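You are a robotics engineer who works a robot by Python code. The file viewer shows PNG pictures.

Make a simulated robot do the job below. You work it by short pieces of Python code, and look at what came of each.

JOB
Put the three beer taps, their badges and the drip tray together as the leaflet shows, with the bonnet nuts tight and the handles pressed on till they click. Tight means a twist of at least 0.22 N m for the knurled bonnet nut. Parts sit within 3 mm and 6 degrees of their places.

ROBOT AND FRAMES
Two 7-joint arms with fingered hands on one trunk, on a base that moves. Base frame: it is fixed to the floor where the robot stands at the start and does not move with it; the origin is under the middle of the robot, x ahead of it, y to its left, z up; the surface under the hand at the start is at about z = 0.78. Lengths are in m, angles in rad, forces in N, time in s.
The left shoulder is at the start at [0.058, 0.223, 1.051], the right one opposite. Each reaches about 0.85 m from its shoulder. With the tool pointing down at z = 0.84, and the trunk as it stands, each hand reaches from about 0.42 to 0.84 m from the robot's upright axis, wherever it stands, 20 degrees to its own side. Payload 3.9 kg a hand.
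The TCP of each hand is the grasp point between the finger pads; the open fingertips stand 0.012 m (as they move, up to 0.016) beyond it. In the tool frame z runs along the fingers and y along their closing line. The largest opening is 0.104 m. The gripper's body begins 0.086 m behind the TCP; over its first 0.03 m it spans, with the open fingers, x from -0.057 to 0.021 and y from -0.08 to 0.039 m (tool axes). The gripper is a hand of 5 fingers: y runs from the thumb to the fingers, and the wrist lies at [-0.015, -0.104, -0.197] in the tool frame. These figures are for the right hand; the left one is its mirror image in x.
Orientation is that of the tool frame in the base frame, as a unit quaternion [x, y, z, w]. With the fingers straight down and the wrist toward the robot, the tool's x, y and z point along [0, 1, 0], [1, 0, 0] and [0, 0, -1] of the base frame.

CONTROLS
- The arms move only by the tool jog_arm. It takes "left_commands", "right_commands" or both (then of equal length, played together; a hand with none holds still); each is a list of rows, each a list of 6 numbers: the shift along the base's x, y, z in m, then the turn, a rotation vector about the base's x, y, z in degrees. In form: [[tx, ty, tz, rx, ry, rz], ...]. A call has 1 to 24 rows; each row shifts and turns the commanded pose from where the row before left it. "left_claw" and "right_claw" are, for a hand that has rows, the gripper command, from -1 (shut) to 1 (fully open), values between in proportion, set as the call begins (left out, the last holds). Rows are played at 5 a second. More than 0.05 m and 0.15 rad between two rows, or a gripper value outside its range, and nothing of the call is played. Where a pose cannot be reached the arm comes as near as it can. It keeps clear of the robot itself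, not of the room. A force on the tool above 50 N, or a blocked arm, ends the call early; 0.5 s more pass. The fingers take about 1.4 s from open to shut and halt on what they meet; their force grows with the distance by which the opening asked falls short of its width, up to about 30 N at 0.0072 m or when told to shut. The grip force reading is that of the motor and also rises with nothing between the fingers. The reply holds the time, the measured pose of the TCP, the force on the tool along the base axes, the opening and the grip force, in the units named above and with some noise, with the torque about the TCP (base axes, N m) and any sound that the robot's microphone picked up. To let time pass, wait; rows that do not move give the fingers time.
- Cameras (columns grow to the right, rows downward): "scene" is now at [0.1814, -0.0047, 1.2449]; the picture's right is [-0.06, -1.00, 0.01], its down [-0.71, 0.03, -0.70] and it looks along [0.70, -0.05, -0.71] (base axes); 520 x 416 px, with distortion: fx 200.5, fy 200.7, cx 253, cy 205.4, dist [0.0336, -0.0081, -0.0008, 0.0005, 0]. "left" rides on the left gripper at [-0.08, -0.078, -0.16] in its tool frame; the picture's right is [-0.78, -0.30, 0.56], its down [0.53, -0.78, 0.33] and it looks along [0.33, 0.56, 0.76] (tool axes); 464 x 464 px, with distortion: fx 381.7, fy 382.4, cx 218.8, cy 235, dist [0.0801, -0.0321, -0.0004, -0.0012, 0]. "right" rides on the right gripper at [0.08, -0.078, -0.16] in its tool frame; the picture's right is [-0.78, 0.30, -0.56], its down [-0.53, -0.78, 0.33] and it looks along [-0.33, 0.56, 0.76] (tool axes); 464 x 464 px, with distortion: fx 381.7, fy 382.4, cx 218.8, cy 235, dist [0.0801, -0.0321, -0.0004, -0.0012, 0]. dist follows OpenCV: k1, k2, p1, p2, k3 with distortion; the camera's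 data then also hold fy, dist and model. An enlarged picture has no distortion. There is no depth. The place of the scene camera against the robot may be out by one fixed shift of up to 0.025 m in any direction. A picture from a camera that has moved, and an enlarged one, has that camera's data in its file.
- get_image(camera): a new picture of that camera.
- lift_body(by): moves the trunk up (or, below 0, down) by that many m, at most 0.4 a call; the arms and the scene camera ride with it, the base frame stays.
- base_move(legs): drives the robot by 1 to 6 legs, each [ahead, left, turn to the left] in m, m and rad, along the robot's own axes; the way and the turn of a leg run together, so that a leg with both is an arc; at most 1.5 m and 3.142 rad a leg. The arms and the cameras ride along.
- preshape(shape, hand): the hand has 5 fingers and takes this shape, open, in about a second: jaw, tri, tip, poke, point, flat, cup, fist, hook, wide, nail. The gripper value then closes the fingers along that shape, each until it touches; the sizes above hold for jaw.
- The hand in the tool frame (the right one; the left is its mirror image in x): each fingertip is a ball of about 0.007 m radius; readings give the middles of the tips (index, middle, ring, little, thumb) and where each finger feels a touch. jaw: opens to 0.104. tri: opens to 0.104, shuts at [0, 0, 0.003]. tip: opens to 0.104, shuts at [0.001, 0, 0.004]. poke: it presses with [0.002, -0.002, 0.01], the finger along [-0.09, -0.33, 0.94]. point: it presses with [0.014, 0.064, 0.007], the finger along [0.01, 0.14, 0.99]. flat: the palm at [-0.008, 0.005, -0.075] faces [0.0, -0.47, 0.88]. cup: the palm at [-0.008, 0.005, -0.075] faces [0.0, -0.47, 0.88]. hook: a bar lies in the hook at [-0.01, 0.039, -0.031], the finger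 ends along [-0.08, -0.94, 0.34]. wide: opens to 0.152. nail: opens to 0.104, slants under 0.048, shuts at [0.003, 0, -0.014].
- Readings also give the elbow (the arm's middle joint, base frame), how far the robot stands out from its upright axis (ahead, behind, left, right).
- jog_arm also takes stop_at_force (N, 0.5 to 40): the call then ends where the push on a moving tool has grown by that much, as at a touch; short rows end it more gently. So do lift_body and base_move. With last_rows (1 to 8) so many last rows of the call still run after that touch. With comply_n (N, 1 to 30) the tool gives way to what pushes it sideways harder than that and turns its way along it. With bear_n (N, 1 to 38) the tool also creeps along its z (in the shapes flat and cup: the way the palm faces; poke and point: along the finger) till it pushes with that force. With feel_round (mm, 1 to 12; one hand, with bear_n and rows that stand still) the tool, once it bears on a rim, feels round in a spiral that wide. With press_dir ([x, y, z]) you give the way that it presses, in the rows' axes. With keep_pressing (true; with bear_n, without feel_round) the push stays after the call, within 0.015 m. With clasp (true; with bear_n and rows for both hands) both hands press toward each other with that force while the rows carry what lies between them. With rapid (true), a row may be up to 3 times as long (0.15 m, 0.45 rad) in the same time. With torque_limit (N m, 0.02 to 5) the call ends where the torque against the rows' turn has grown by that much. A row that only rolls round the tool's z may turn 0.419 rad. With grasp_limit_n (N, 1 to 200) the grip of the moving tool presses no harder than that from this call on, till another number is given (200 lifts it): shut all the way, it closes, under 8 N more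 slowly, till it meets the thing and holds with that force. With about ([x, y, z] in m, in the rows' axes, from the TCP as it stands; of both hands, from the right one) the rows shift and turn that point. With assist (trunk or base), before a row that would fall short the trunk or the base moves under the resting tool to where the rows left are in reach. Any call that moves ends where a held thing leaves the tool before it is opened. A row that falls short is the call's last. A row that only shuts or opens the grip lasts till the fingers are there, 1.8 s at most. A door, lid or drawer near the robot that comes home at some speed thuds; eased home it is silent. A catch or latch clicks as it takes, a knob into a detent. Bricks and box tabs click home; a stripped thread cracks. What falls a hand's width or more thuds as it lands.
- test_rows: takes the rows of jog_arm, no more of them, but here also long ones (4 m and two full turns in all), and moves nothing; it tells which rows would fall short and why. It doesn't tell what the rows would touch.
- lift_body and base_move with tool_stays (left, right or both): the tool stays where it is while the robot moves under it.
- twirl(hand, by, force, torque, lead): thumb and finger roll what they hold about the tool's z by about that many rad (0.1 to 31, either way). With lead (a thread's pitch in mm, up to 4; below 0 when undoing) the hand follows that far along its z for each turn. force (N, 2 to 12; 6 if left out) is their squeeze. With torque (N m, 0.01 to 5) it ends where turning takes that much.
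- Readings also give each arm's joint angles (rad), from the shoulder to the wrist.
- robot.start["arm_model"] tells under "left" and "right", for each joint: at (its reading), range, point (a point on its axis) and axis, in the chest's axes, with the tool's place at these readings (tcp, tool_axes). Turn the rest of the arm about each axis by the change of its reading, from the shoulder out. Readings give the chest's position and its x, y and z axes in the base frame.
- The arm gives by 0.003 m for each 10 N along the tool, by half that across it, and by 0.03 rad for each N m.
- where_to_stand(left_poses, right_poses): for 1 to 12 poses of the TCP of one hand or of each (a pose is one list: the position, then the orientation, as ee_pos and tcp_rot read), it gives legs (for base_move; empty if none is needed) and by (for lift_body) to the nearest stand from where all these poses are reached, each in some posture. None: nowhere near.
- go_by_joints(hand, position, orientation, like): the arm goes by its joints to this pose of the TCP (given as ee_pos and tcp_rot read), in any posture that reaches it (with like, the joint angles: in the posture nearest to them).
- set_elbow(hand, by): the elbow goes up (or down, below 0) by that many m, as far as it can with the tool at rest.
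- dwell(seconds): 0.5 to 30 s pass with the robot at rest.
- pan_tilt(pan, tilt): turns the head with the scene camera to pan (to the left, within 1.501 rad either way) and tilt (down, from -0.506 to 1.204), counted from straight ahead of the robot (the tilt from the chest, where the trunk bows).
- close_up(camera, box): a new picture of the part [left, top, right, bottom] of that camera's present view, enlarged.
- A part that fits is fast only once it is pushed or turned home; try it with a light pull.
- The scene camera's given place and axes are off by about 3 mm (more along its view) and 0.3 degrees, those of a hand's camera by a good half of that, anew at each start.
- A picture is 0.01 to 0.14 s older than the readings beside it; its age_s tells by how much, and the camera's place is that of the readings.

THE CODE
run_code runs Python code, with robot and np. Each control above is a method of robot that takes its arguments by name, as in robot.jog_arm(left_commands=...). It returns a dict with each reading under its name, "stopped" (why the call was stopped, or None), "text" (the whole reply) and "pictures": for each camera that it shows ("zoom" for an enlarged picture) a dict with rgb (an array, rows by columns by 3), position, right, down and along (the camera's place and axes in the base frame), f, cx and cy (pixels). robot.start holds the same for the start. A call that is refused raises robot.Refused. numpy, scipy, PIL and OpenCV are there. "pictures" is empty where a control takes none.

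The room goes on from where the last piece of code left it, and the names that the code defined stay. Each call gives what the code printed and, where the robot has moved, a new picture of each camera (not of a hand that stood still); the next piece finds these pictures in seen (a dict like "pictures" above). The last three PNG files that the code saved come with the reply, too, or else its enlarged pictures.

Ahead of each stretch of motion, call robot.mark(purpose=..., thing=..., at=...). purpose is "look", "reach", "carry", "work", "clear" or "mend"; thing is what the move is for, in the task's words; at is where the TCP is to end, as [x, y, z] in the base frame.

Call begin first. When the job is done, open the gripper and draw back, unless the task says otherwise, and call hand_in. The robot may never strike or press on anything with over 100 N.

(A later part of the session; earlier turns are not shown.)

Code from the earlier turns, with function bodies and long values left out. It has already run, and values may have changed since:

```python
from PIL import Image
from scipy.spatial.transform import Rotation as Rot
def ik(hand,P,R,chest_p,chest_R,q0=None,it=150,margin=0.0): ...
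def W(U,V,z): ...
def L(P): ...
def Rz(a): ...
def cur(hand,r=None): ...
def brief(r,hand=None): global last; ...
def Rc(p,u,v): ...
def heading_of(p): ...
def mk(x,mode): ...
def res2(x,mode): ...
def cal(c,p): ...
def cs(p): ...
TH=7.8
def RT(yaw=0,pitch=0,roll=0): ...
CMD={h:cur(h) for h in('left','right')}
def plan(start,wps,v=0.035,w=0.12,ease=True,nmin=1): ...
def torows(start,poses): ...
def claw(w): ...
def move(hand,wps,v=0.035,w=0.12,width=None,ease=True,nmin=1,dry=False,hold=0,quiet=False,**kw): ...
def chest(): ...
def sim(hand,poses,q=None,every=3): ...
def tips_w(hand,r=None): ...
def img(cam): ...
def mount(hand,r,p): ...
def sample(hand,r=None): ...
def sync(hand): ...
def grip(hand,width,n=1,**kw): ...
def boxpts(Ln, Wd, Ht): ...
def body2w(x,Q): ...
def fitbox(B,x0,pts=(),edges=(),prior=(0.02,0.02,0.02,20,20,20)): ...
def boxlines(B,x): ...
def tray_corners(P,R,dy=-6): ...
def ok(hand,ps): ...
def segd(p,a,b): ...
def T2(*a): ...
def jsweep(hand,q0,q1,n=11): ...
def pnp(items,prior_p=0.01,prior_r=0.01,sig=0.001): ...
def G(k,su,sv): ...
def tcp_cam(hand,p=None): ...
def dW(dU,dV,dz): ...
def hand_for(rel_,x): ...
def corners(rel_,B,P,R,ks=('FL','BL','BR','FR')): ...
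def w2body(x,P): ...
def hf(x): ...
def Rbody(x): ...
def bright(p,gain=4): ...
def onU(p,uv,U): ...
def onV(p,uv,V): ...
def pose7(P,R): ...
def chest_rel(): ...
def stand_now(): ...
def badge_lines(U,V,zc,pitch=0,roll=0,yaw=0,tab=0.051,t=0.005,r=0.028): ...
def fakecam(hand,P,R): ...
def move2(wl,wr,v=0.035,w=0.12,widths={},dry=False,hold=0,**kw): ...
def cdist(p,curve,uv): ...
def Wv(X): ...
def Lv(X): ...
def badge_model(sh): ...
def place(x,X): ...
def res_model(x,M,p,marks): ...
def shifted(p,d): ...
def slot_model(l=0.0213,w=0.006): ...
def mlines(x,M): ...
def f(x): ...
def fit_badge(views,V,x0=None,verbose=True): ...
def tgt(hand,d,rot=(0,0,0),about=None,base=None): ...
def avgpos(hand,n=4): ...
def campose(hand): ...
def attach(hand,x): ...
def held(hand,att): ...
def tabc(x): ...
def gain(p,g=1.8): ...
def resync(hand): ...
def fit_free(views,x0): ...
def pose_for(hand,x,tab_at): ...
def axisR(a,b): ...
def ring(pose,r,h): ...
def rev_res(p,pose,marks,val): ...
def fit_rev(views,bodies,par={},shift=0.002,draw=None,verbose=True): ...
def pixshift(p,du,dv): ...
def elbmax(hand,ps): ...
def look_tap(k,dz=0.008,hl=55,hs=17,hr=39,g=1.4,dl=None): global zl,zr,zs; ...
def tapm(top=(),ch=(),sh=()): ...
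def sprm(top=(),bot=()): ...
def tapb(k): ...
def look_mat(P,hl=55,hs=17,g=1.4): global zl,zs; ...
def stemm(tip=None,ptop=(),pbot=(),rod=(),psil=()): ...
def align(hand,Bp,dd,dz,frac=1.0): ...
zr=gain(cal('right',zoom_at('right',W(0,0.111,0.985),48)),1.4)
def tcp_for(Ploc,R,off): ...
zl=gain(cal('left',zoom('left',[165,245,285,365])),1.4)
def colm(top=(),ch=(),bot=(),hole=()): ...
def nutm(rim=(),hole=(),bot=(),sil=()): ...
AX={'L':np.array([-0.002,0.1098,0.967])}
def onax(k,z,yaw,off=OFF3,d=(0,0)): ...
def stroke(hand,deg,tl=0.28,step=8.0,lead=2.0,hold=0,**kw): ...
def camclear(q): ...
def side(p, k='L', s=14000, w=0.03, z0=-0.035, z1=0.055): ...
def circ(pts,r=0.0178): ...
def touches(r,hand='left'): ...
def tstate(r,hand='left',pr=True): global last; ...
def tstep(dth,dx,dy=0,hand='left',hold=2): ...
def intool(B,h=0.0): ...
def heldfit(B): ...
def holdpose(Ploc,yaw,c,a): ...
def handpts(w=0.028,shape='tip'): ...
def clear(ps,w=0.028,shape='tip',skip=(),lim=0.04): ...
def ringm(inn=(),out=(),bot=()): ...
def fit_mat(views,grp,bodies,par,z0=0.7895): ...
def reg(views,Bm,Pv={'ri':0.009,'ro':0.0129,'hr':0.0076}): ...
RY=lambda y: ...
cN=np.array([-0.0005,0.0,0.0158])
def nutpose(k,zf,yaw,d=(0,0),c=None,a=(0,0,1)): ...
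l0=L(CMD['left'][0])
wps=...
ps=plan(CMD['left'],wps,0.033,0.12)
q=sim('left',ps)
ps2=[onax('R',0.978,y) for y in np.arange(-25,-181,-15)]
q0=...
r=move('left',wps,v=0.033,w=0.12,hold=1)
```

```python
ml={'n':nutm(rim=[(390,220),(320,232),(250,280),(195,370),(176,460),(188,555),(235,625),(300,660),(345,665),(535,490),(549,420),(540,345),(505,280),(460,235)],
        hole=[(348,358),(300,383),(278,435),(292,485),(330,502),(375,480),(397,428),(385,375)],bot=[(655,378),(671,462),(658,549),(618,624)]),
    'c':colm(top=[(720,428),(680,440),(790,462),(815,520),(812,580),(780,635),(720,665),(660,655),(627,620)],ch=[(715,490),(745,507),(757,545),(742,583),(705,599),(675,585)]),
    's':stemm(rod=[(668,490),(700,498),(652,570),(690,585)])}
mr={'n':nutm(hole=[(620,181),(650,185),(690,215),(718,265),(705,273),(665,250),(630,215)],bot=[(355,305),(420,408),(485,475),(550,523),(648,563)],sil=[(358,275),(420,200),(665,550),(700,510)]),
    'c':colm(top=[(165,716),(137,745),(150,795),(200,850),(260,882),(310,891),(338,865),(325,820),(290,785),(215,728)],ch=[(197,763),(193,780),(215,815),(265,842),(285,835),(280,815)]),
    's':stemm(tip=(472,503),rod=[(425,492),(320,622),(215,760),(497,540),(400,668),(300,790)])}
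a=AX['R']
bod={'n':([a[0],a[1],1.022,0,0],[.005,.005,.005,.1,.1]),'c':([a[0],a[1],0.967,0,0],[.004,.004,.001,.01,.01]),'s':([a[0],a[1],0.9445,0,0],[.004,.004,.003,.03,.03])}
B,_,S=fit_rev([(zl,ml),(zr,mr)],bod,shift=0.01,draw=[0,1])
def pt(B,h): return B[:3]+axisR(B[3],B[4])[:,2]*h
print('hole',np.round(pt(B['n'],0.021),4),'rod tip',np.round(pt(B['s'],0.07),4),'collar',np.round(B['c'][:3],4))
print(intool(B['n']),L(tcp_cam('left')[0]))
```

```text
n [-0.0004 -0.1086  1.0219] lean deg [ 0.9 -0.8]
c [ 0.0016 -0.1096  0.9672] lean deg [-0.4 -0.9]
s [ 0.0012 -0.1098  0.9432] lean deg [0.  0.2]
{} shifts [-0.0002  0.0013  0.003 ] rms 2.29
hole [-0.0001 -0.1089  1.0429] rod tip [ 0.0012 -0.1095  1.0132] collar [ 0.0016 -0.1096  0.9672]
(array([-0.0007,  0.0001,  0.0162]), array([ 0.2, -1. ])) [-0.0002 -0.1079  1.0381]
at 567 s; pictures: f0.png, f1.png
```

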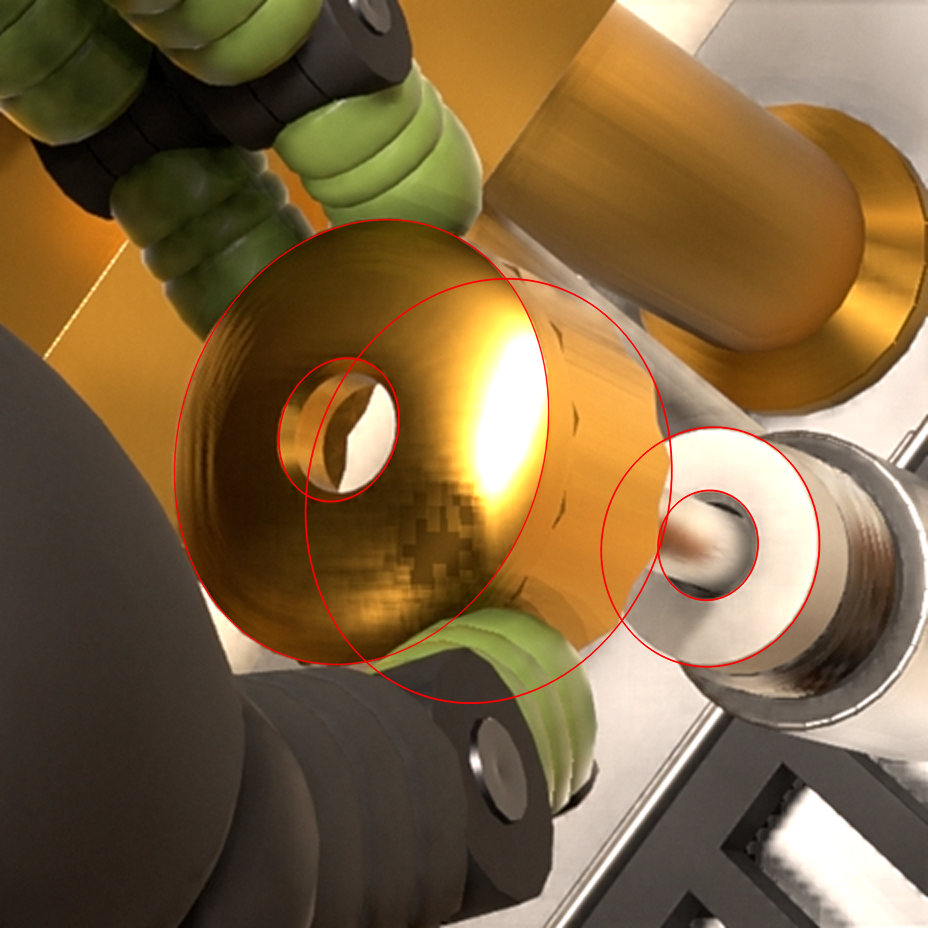

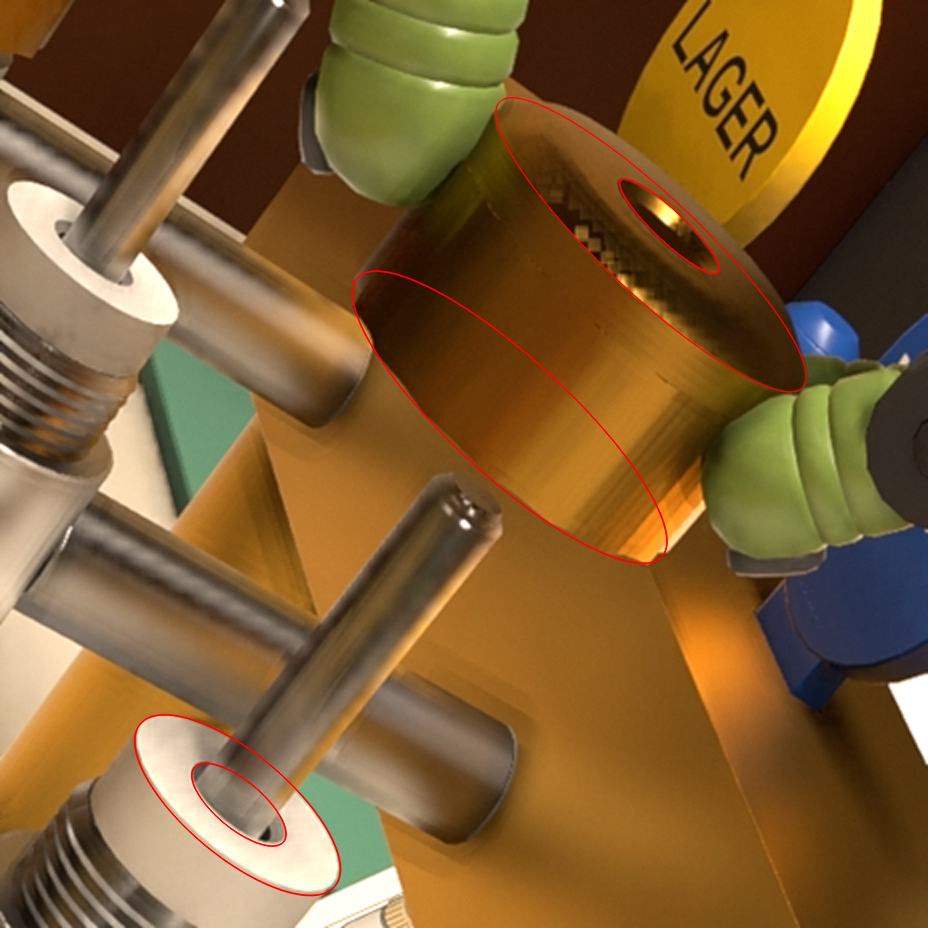

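```python
wps=[tgt('left',(0.0014,-0.0008,-0.012)),tgt('left',(0.0015,-0.0008,-0.059))]
r=move('left',wps,v=0.005,stop_at_force=3)
print(np.round(r['left_fingertips'],4), touches(r))
print(L(tcp_cam('left')[0]))
look_tap('R',dz=0.015,hl=75,hs=22,hr=50,dl=0.012)
```

```text
t=570.8 stop=stopped in row 14 (left hand): the force on the tool changed by as much as was asked; the commanded pose now lies on the row's line, as far along as the tool got
 left UVz=[ 0.0002 -0.1103  0.9804] zaxis=[ 0.004  0.    -1.   ] yaw=-25.1 F=[-1.4 -1.5 -0.1] T=[-0.04 -0.06  0.  ] w=0.0293 gf=7.4 q=[ 1.58 -0.21 -1.63  1.9   0.9  -1.59  1.69]
  | left_touch: [[-0.0065, 0.0165, 0.004], [0.0073, 0.0168, 0.0048], -, -, [-0.0004, -0.0189, 0.0014]]
  | left joints allow a turn about the tool's z of: [2.793, -0.524]
  | stopped in row 14 (left hand): the force on the tool changed by as much as was asked; the commanded pose now lies on the row's line, as far along as the tool got
  meas-cmd [0. 0. 0.] 0.0
[[-0.0095  0.0212  0.0044]
 [ 0.0091  0.0214  0.0038]
 [ 0.025  -0.0051 -0.0648]
 [ 0.0364 -0.0055 -0.0698]
 [-0.0002 -0.0227  0.0037]] [[-0.0065, 0.0165, 0.004], [0.0073, 0.0168, 0.0048], [-0.0004, -0.0189, 0.0014]]
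[ 0.0005 -0.1099  0.9804]
at 571 s; pictures: scene, left, zl.png, zs.png, zr.png
```

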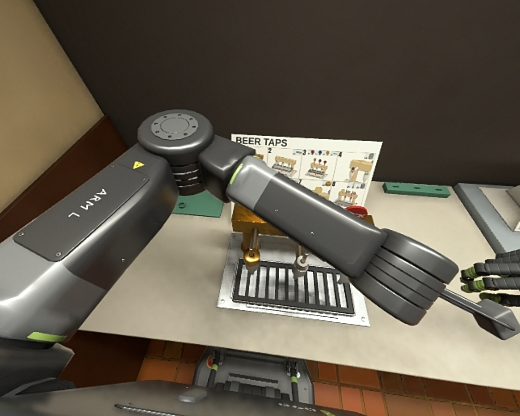

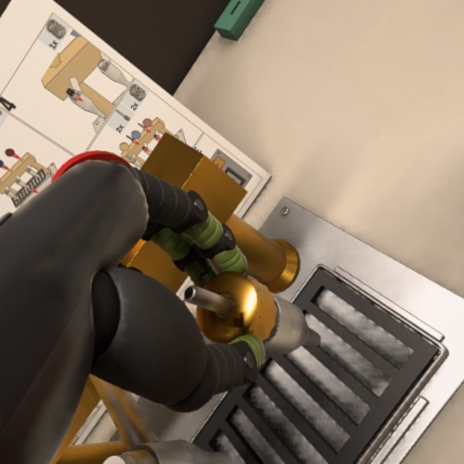

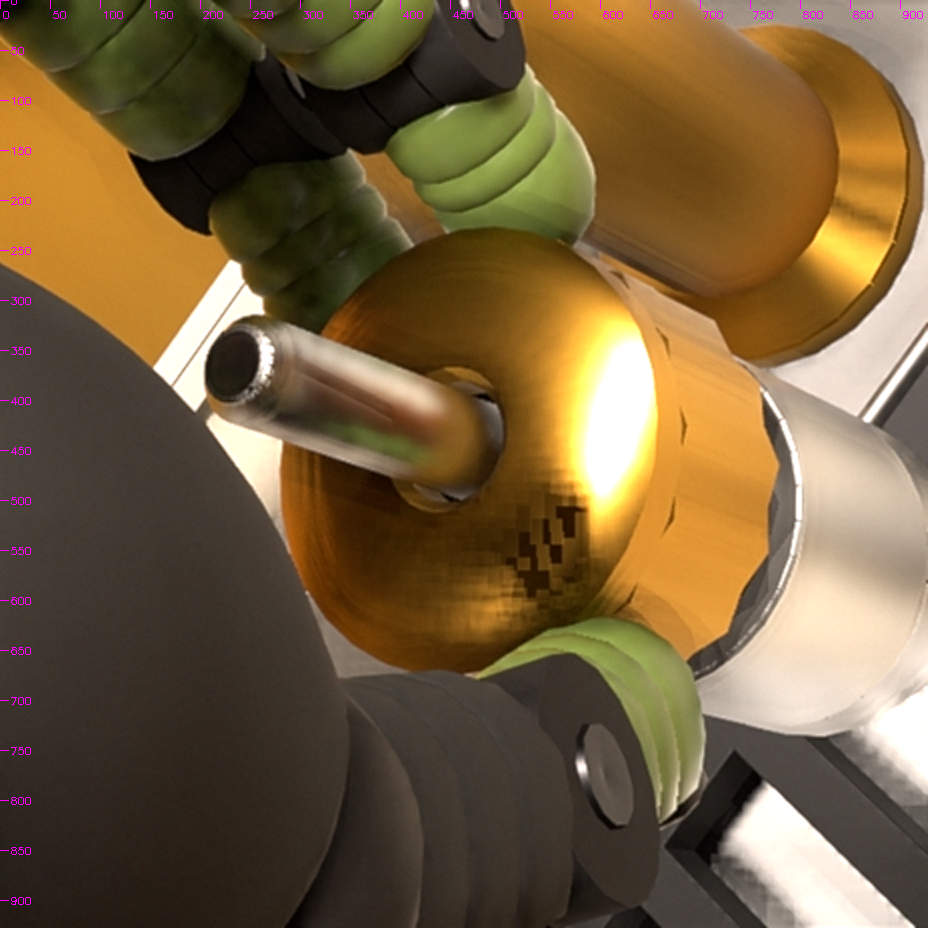

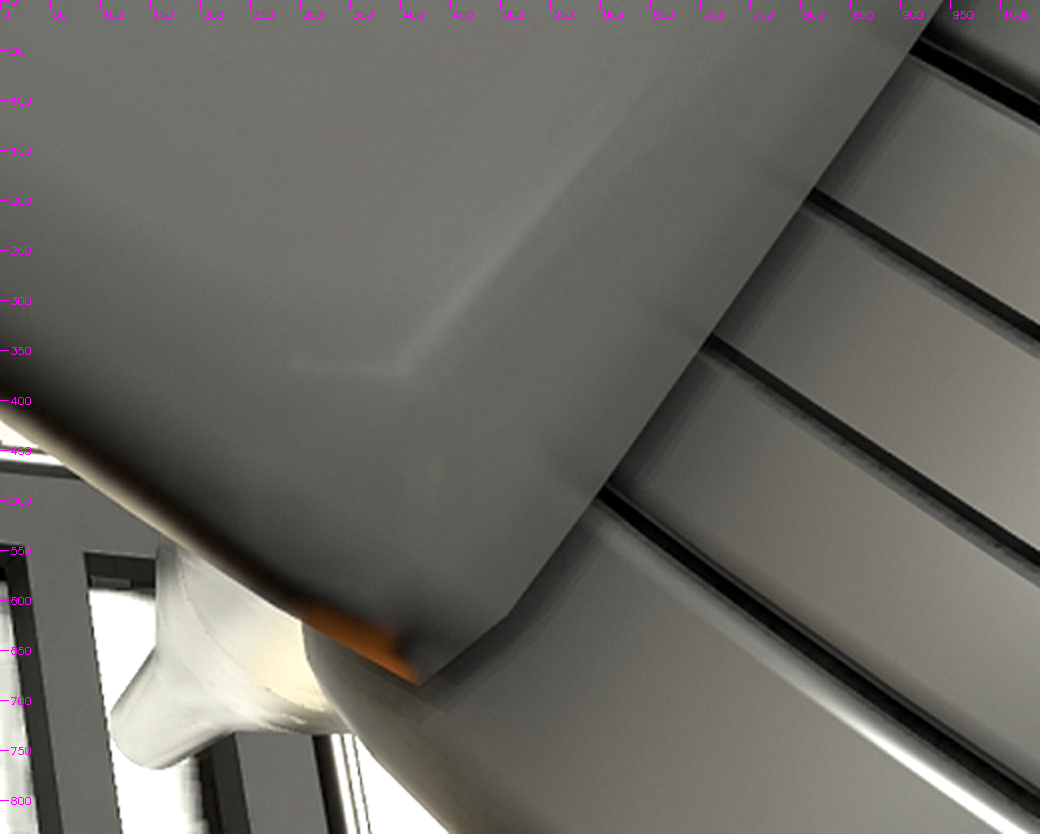

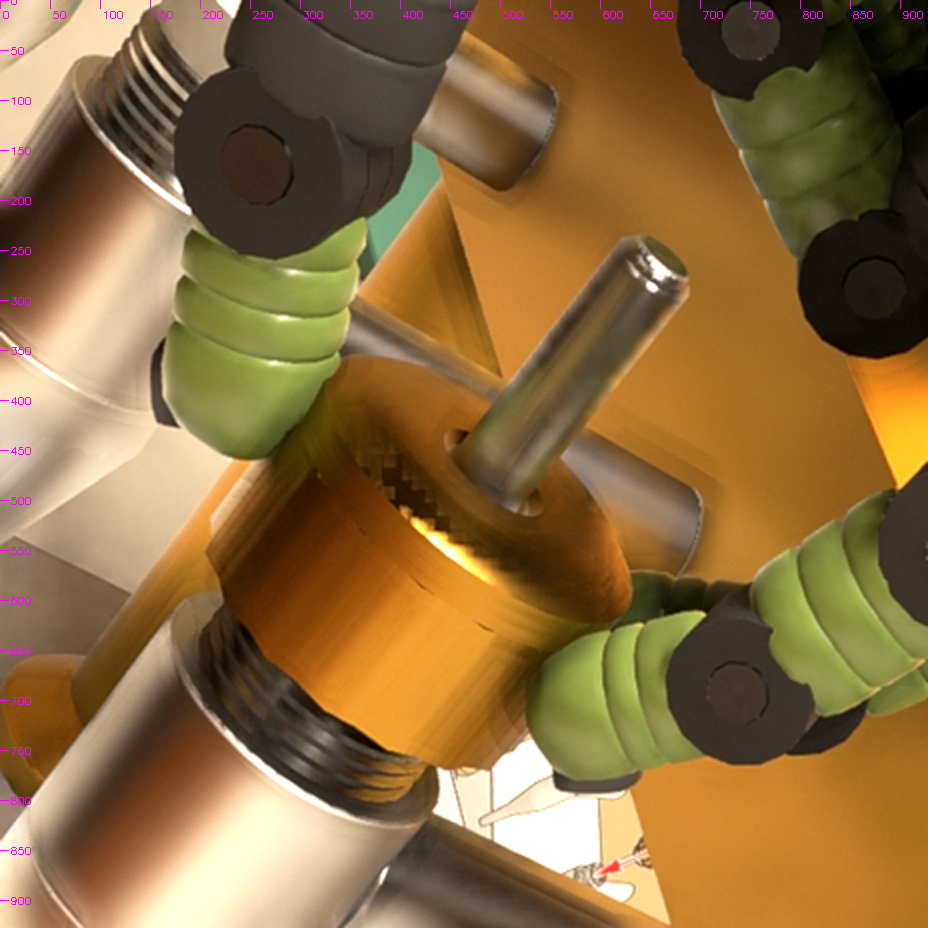

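```python
robot.mark(purpose='work',thing='screw the bonnet nut onto the right tap',at=[float(x) for x in W(AX['R'][0],AX['R'][1],0.978)])
S0=side(zr,'R')
r=stroke('left',115,tl=0.12,step=8.0,lead=0,bear_n=3)
CMD['left']=cur('left',r)
st=tstate(r)
print(L(tcp_cam('left')[0]))
look_tap('R',dz=0.015,hl=75,hs=22,hr=50,dl=0.012)
S1=side(zr,'R'); Image.fromarray(np.hstack([S0,S1])).save('zs.png')
```

```text
t=574.4 stop=None
 left UVz=[-0.0008 -0.1109  0.9786] zaxis=[-0.001  0.003 -1.   ] yaw=-140.3 F=[-1.2 -0.2  2.2] T=[-0.02  0.05  0.  ] w=0.0287 gf=8.0 q=[ 1.43 -0.12 -1.46  1.42  1.92 -1.29 -0.98]
  | left_touch: [[-0.0072, 0.0162, 0.0041], [0.0078, 0.0165, 0.0031], -, -, [0.0, -0.0181, 0.0021]]
  | left joints allow a turn about the tool's z of: [0.698, -2.618]
t574.4 Taxis 0.000 Tz -0.00 F [-0.6  1.1 -2.2] Fi [-0.6  1.1 -2.2] c [0.6 0. ] tips x [-10.    7.9  -0.2] y [ 20.8  22.  -22.7] w 0.0287 gf 8.0 err [0. 0. 0.] n3 
[-0.0012 -0.1097  0.9811]
at 574 s; pictures: scene, left, zl.png, zr.png, zs.png
```

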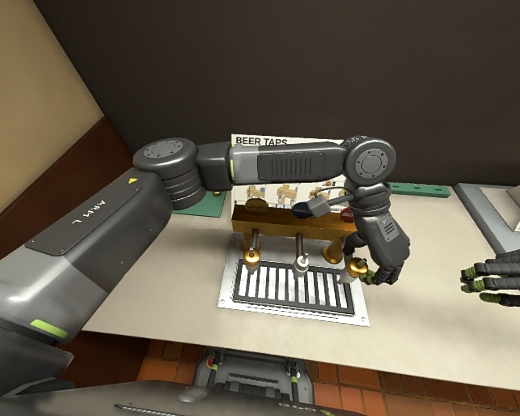

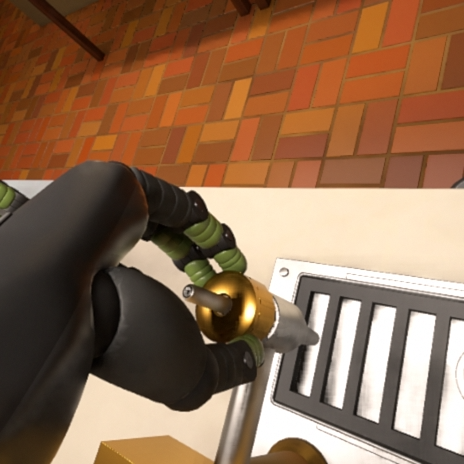

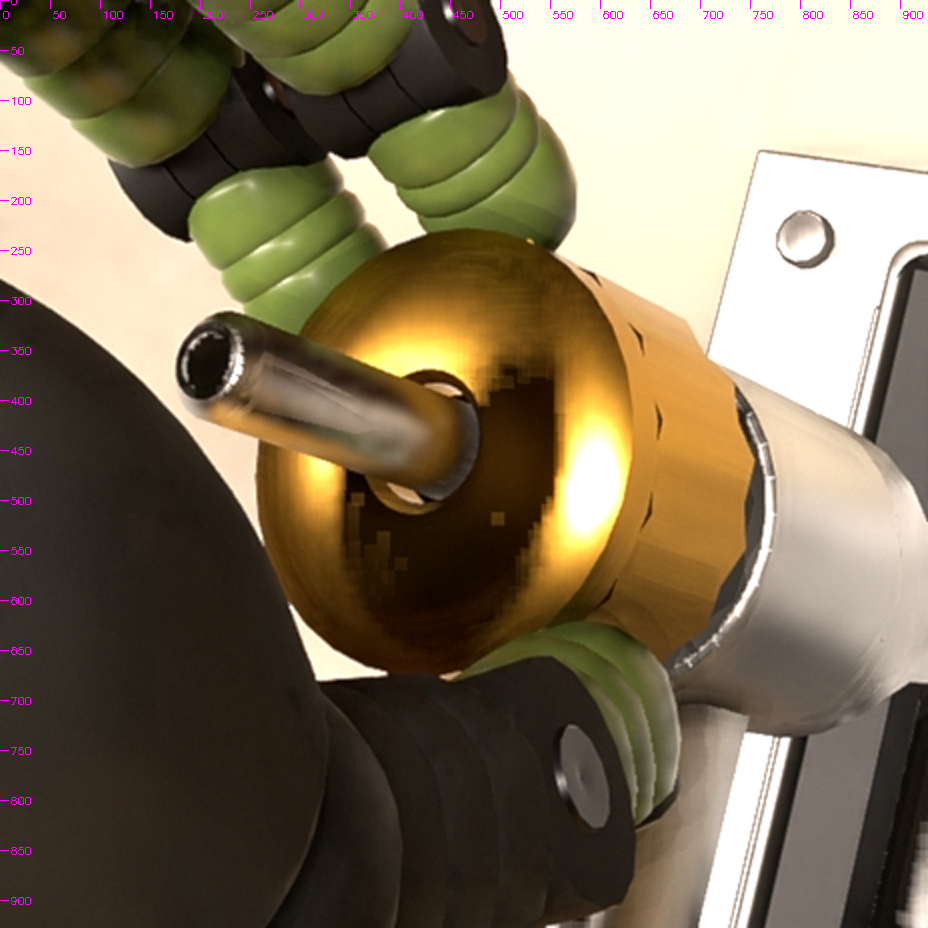

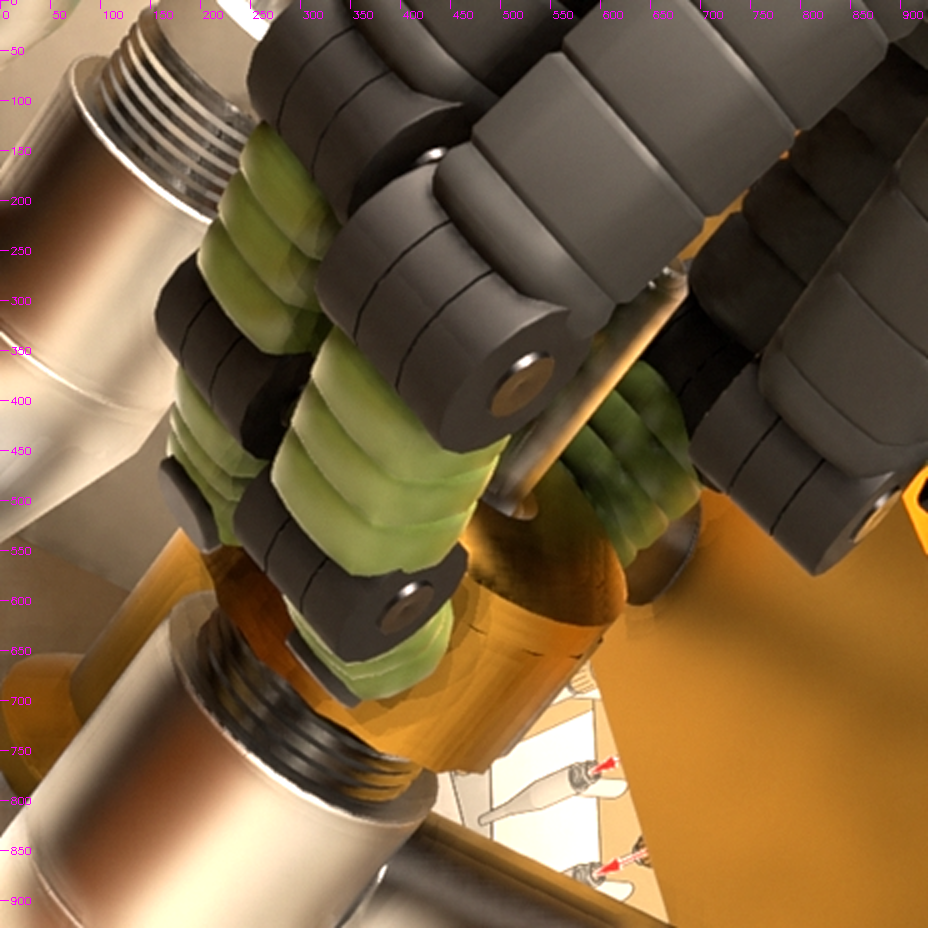

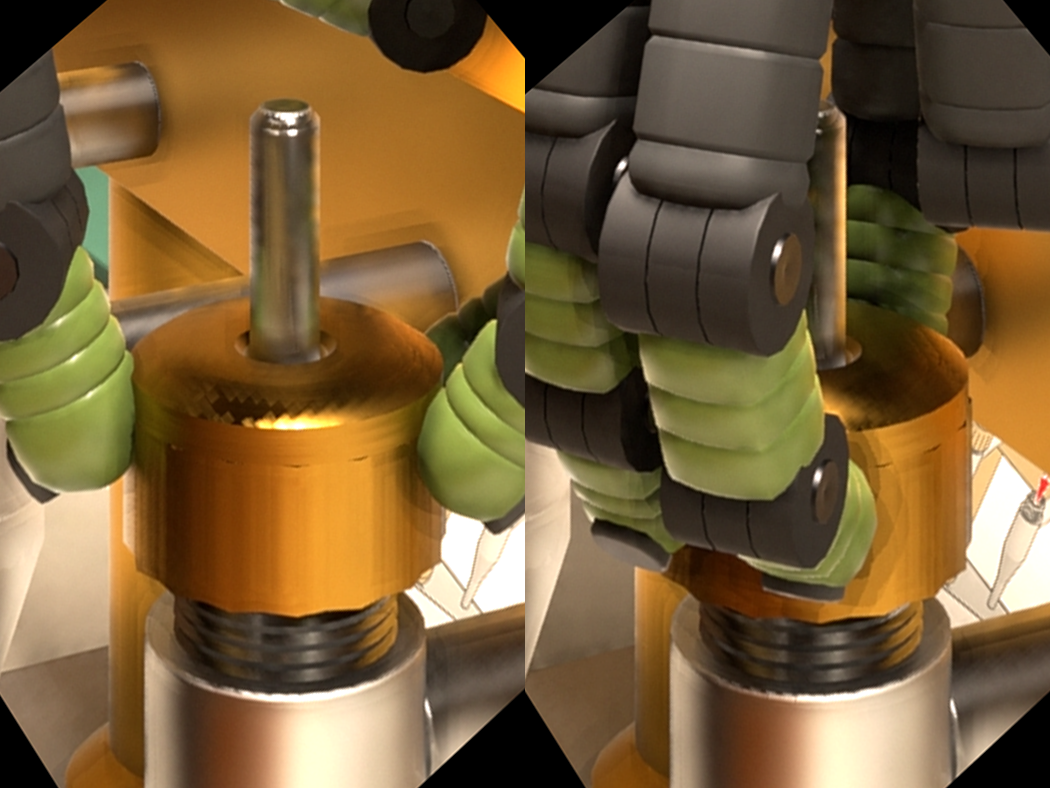

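```python
def prof(deg,mx):
    n=int(np.ceil(abs(deg)/mx+1.1)); sp=np.ones(n); sp[0]=0.45; sp[-1]=0.45
    return sp/sp.sum()*deg
def yaw_of(R): Rl=Rz(-TH)@R; return float(np.degrees(np.arctan2(Rl[1,1],Rl[0,1])))
def back(yaw,dz=-0.0007,d=(0,0),w=0.046,mx=21):
    P0,R0=CMD['left']; deg=yaw-yaw_of(R0); sh=dW(d[0],d[1],dz)
    ax=-R0[:,2]
    rows=[[0]*6]+[[0,0,0,*map(float,ax*x)] for x in prof(deg,mx)[:-1]]+[[*map(float,sh),*map(float,ax*prof(deg,mx)[-1])]]
    if abs(prof(deg,mx)[-1])>8.4: rows=rows[:-1]+[[0,0,0,*map(float,ax*(prof(deg,mx)[-1]-6))],[*map(float,sh),*map(float,ax*6)]]
    r=robot.jog_arm(left_commands=rows,left_claw=claw(w))
    CMD['left']=cur('left',r) if r['stopped'] else (P0+sh,Rot.from_rotvec(np.radians(ax*deg)).as_matrix()@R0)
    brief(r,'left'); return r
def fwd(deg,tl=0.1,mx=13,g=8,nw=1):
    P0,R0=CMD['left']; ax=R0[:,2]
    rows=[[0]*6]*nw+[[0,0,0,*map(float,ax*x)] for x in prof(deg,mx)]
    r=robot.jog_arm(left_commands=rows,left_claw=-1,grasp_limit_n=g,torque_limit=tl)
    CMD['left']=cur('left',r) if r['stopped'] else (P0,Rot.from_rotvec(np.radians(ax*deg)).as_matrix()@R0)
    brief(r,'left'); tstate(r); return r
resync('left'); print(L(CMD['left'][0]),CMD['left'][1][:,2])
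r=back(-12)
print(L(tcp_cam('left')[0]), touches(r))
look_tap('R',dz=0.015,hl=75,hs=22,hr=50,dl=0.012)
S2=side(zr,'R'); Image.fromarray(np.hstack([S0,S2])).save('zs.png')
```

```text
[-0.001  -0.1103  0.9798] [-0.0015  0.0022 -1.    ]
t=577.7 stop=None
 left UVz=[ 0.0005 -0.109   0.9775] zaxis=[ 0.     0.003 -1.   ] yaw=-12.3 F=[-0.5 -0.5 -0.1] T=[-0.02 -0.05 -0.03] w=0.0460 gf=0.1 q=[ 1.53 -0.28 -1.62  1.84  0.89 -1.76  1.86]
  | left joints allow a turn about the tool's z of: [2.967, -0.349]
[ 0.0019 -0.1084  0.9791] []
at 578 s; pictures: scene, left, zl.png, zr.png, zs.png
```

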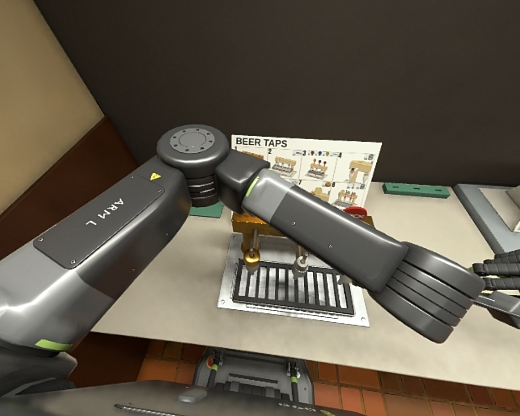

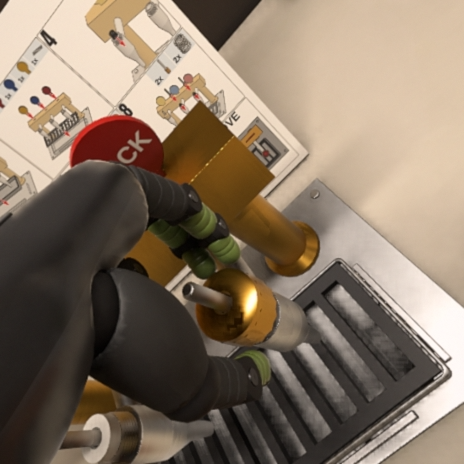

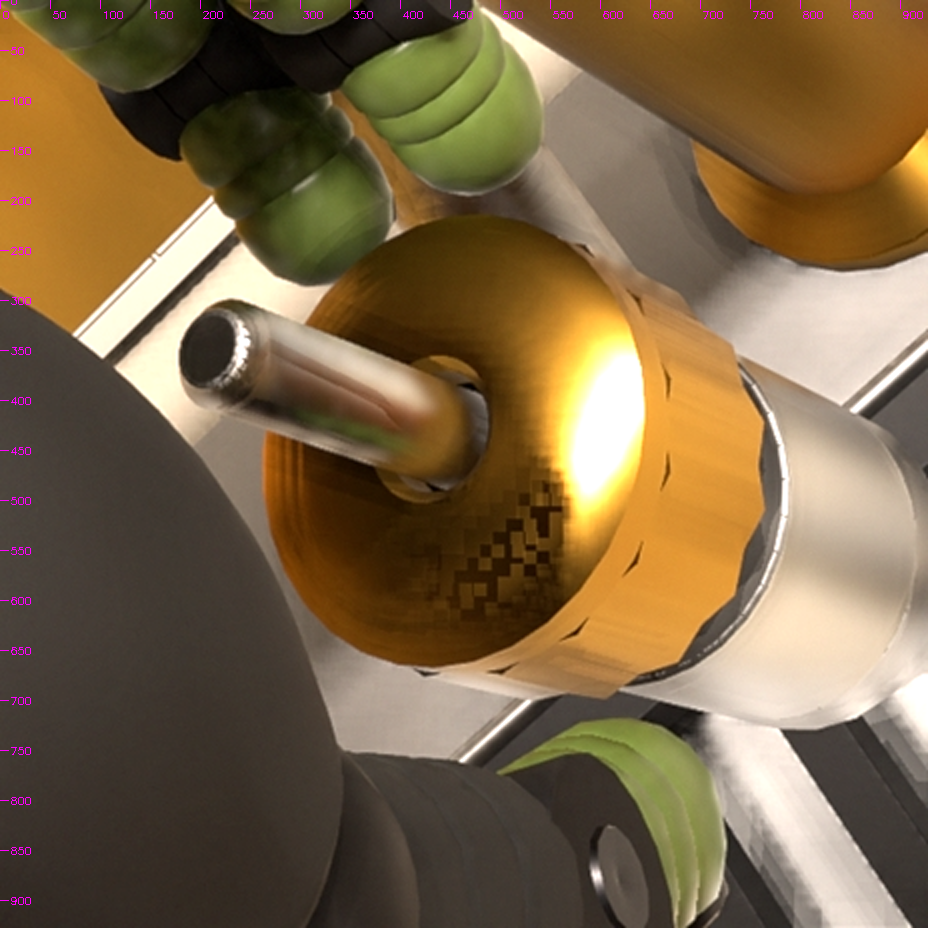

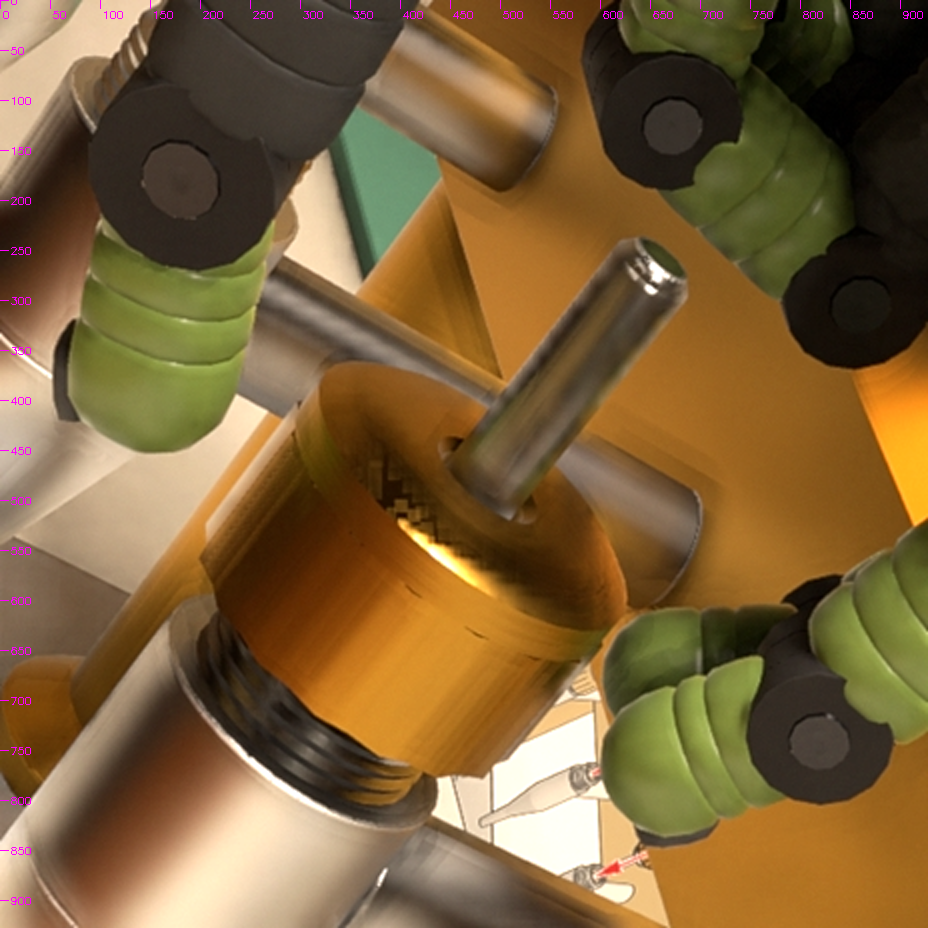

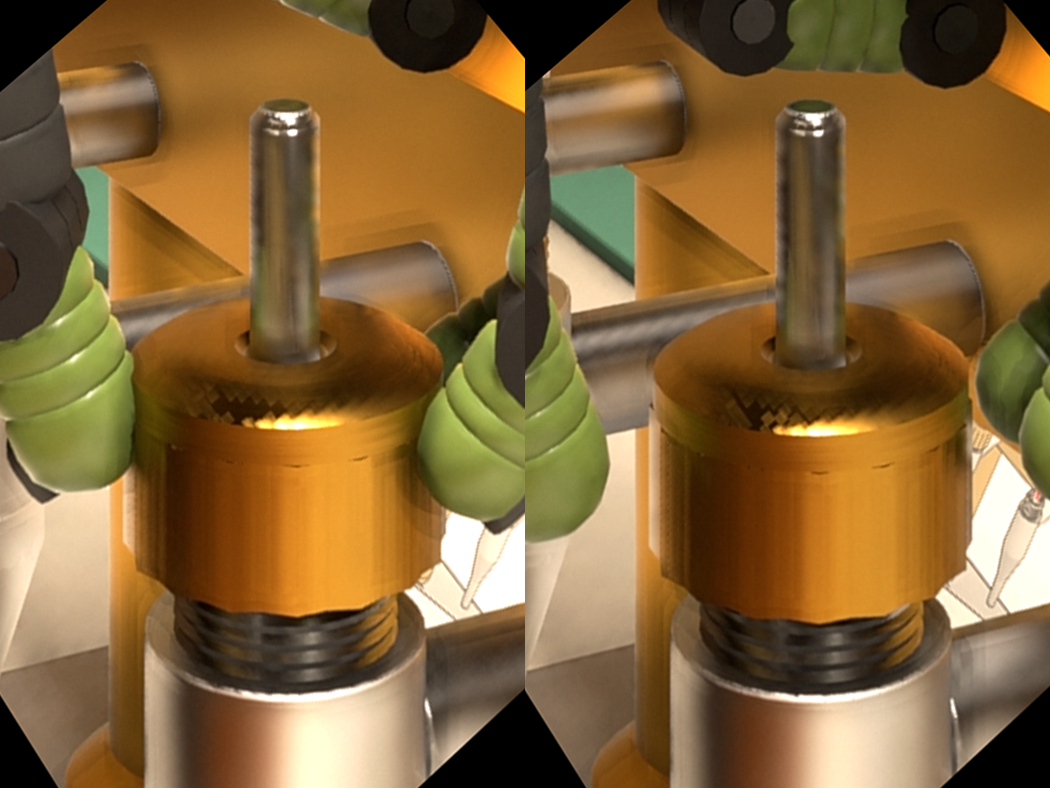

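```python
turned=115
for i in range(2):
    r=fwd(128)
    if r['stopped'] or np.linalg.norm(r['left_ft_force'])>8: break
    turned+=128
    r=back(-12)
    if r['stopped']: break
print(turned,L(tcp_cam('left')[0]), touches(r))
look_tap('R',dz=0.015,hl=75,hs=22,hr=50,dl=0.012)
S2=side(zr,'R'); Image.fromarray(np.hstack([S0,S2])).save('zs.png')
```

```text
t=581.3 stop=None
 left UVz=[-0.0001 -0.1104  0.9773] zaxis=[-0.004  0.002 -1.   ] yaw=-139.9 F=[ 0.1 -0.2  0.4] T=[0.   0.   0.07] w=0.0288 gf=7.8 q=[ 1.43 -0.12 -1.47  1.42  1.92 -1.28 -0.98]
  | left_touch: [[-0.0083, 0.0157, 0.0037], [0.0064, 0.016, 0.0035], -, -, [0.0004, -0.0193, 0.0028]]
  | left joints allow a turn about the tool's z of: [0.698, -2.618]
t581.3 Taxis 0.070 Tz 0.07 F [ 0.2  0.1 -0.4] Fi [ 0.2  0.1 -0.4] c [-0.5 -0.8] tips x [-8.8  8.8  0. ] y [ 21.1  21.  -23.4] w 0.0288 gf 7.8 err [ 0.7 -0.7  1.8] n3 
t=584.7 stop=None
 left UVz=[-0.0005 -0.11    0.9773] zaxis=[ 0.002  0.004 -1.   ] yaw=-12.3 F=[ 0.3 -0.2 -0.2] T=[-0.01 -0.01 -0.01] w=0.0459 gf=0.0 q=[ 1.46 -0.28 -1.59  1.84  0.83 -1.82  1.81]
  | left joints allow a turn about the tool's z of: [2.967, -0.349]
t=588.7 stop=None
 left UVz=[ 0.0004 -0.1102  0.978 ] zaxis=[-0.004  0.005 -1.   ] yaw=-139.9 F=[0.1 1.3 0. ] T=[0.   0.   0.03] w=0.0283 gf=6.1 q=[ 1.44 -0.12 -1.49  1.41  1.94 -1.26 -0.98]
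  | left_touch: [[-0.0069, 0.0166, 0.0036], [0.0072, 0.0165, 0.0037], -, -, [0.0014, -0.018, 0.0028]]
  | left joints allow a turn about the tool's z of: [0.698, -2.618]
t588.7 Taxis 0.030 Tz 0.03 F [-0.9 -0.9  0. ] Fi [-0.9 -0.9  0. ] c [0.1 0. ] tips x [-8.8  9.4  0.2] y [ 20.9  20.2 -24.4] w 0.0283 gf 6.1 err [ 0.8 -1.1  0.4] n3 
t=592.9 stop=None
 left UVz=[ 0.0001 -0.1097  0.976 ] zaxis=[-0.002  0.003 -1.   ] yaw=-11.9 F=[-0.7 -0.8  0. ] T=[0.01 0.04 0.  ] w=0.0445 gf=0.0 q=[ 1.52 -0.28 -1.61  1.84  0.89 -1.77  1.85]
  | left joints allow a turn about the tool's z of: [2.967, -0.349]
371 [-0.0006 -0.1077  0.9778] []
at 593 s; pictures: scene, zl.png, zr.png, zs.png
```

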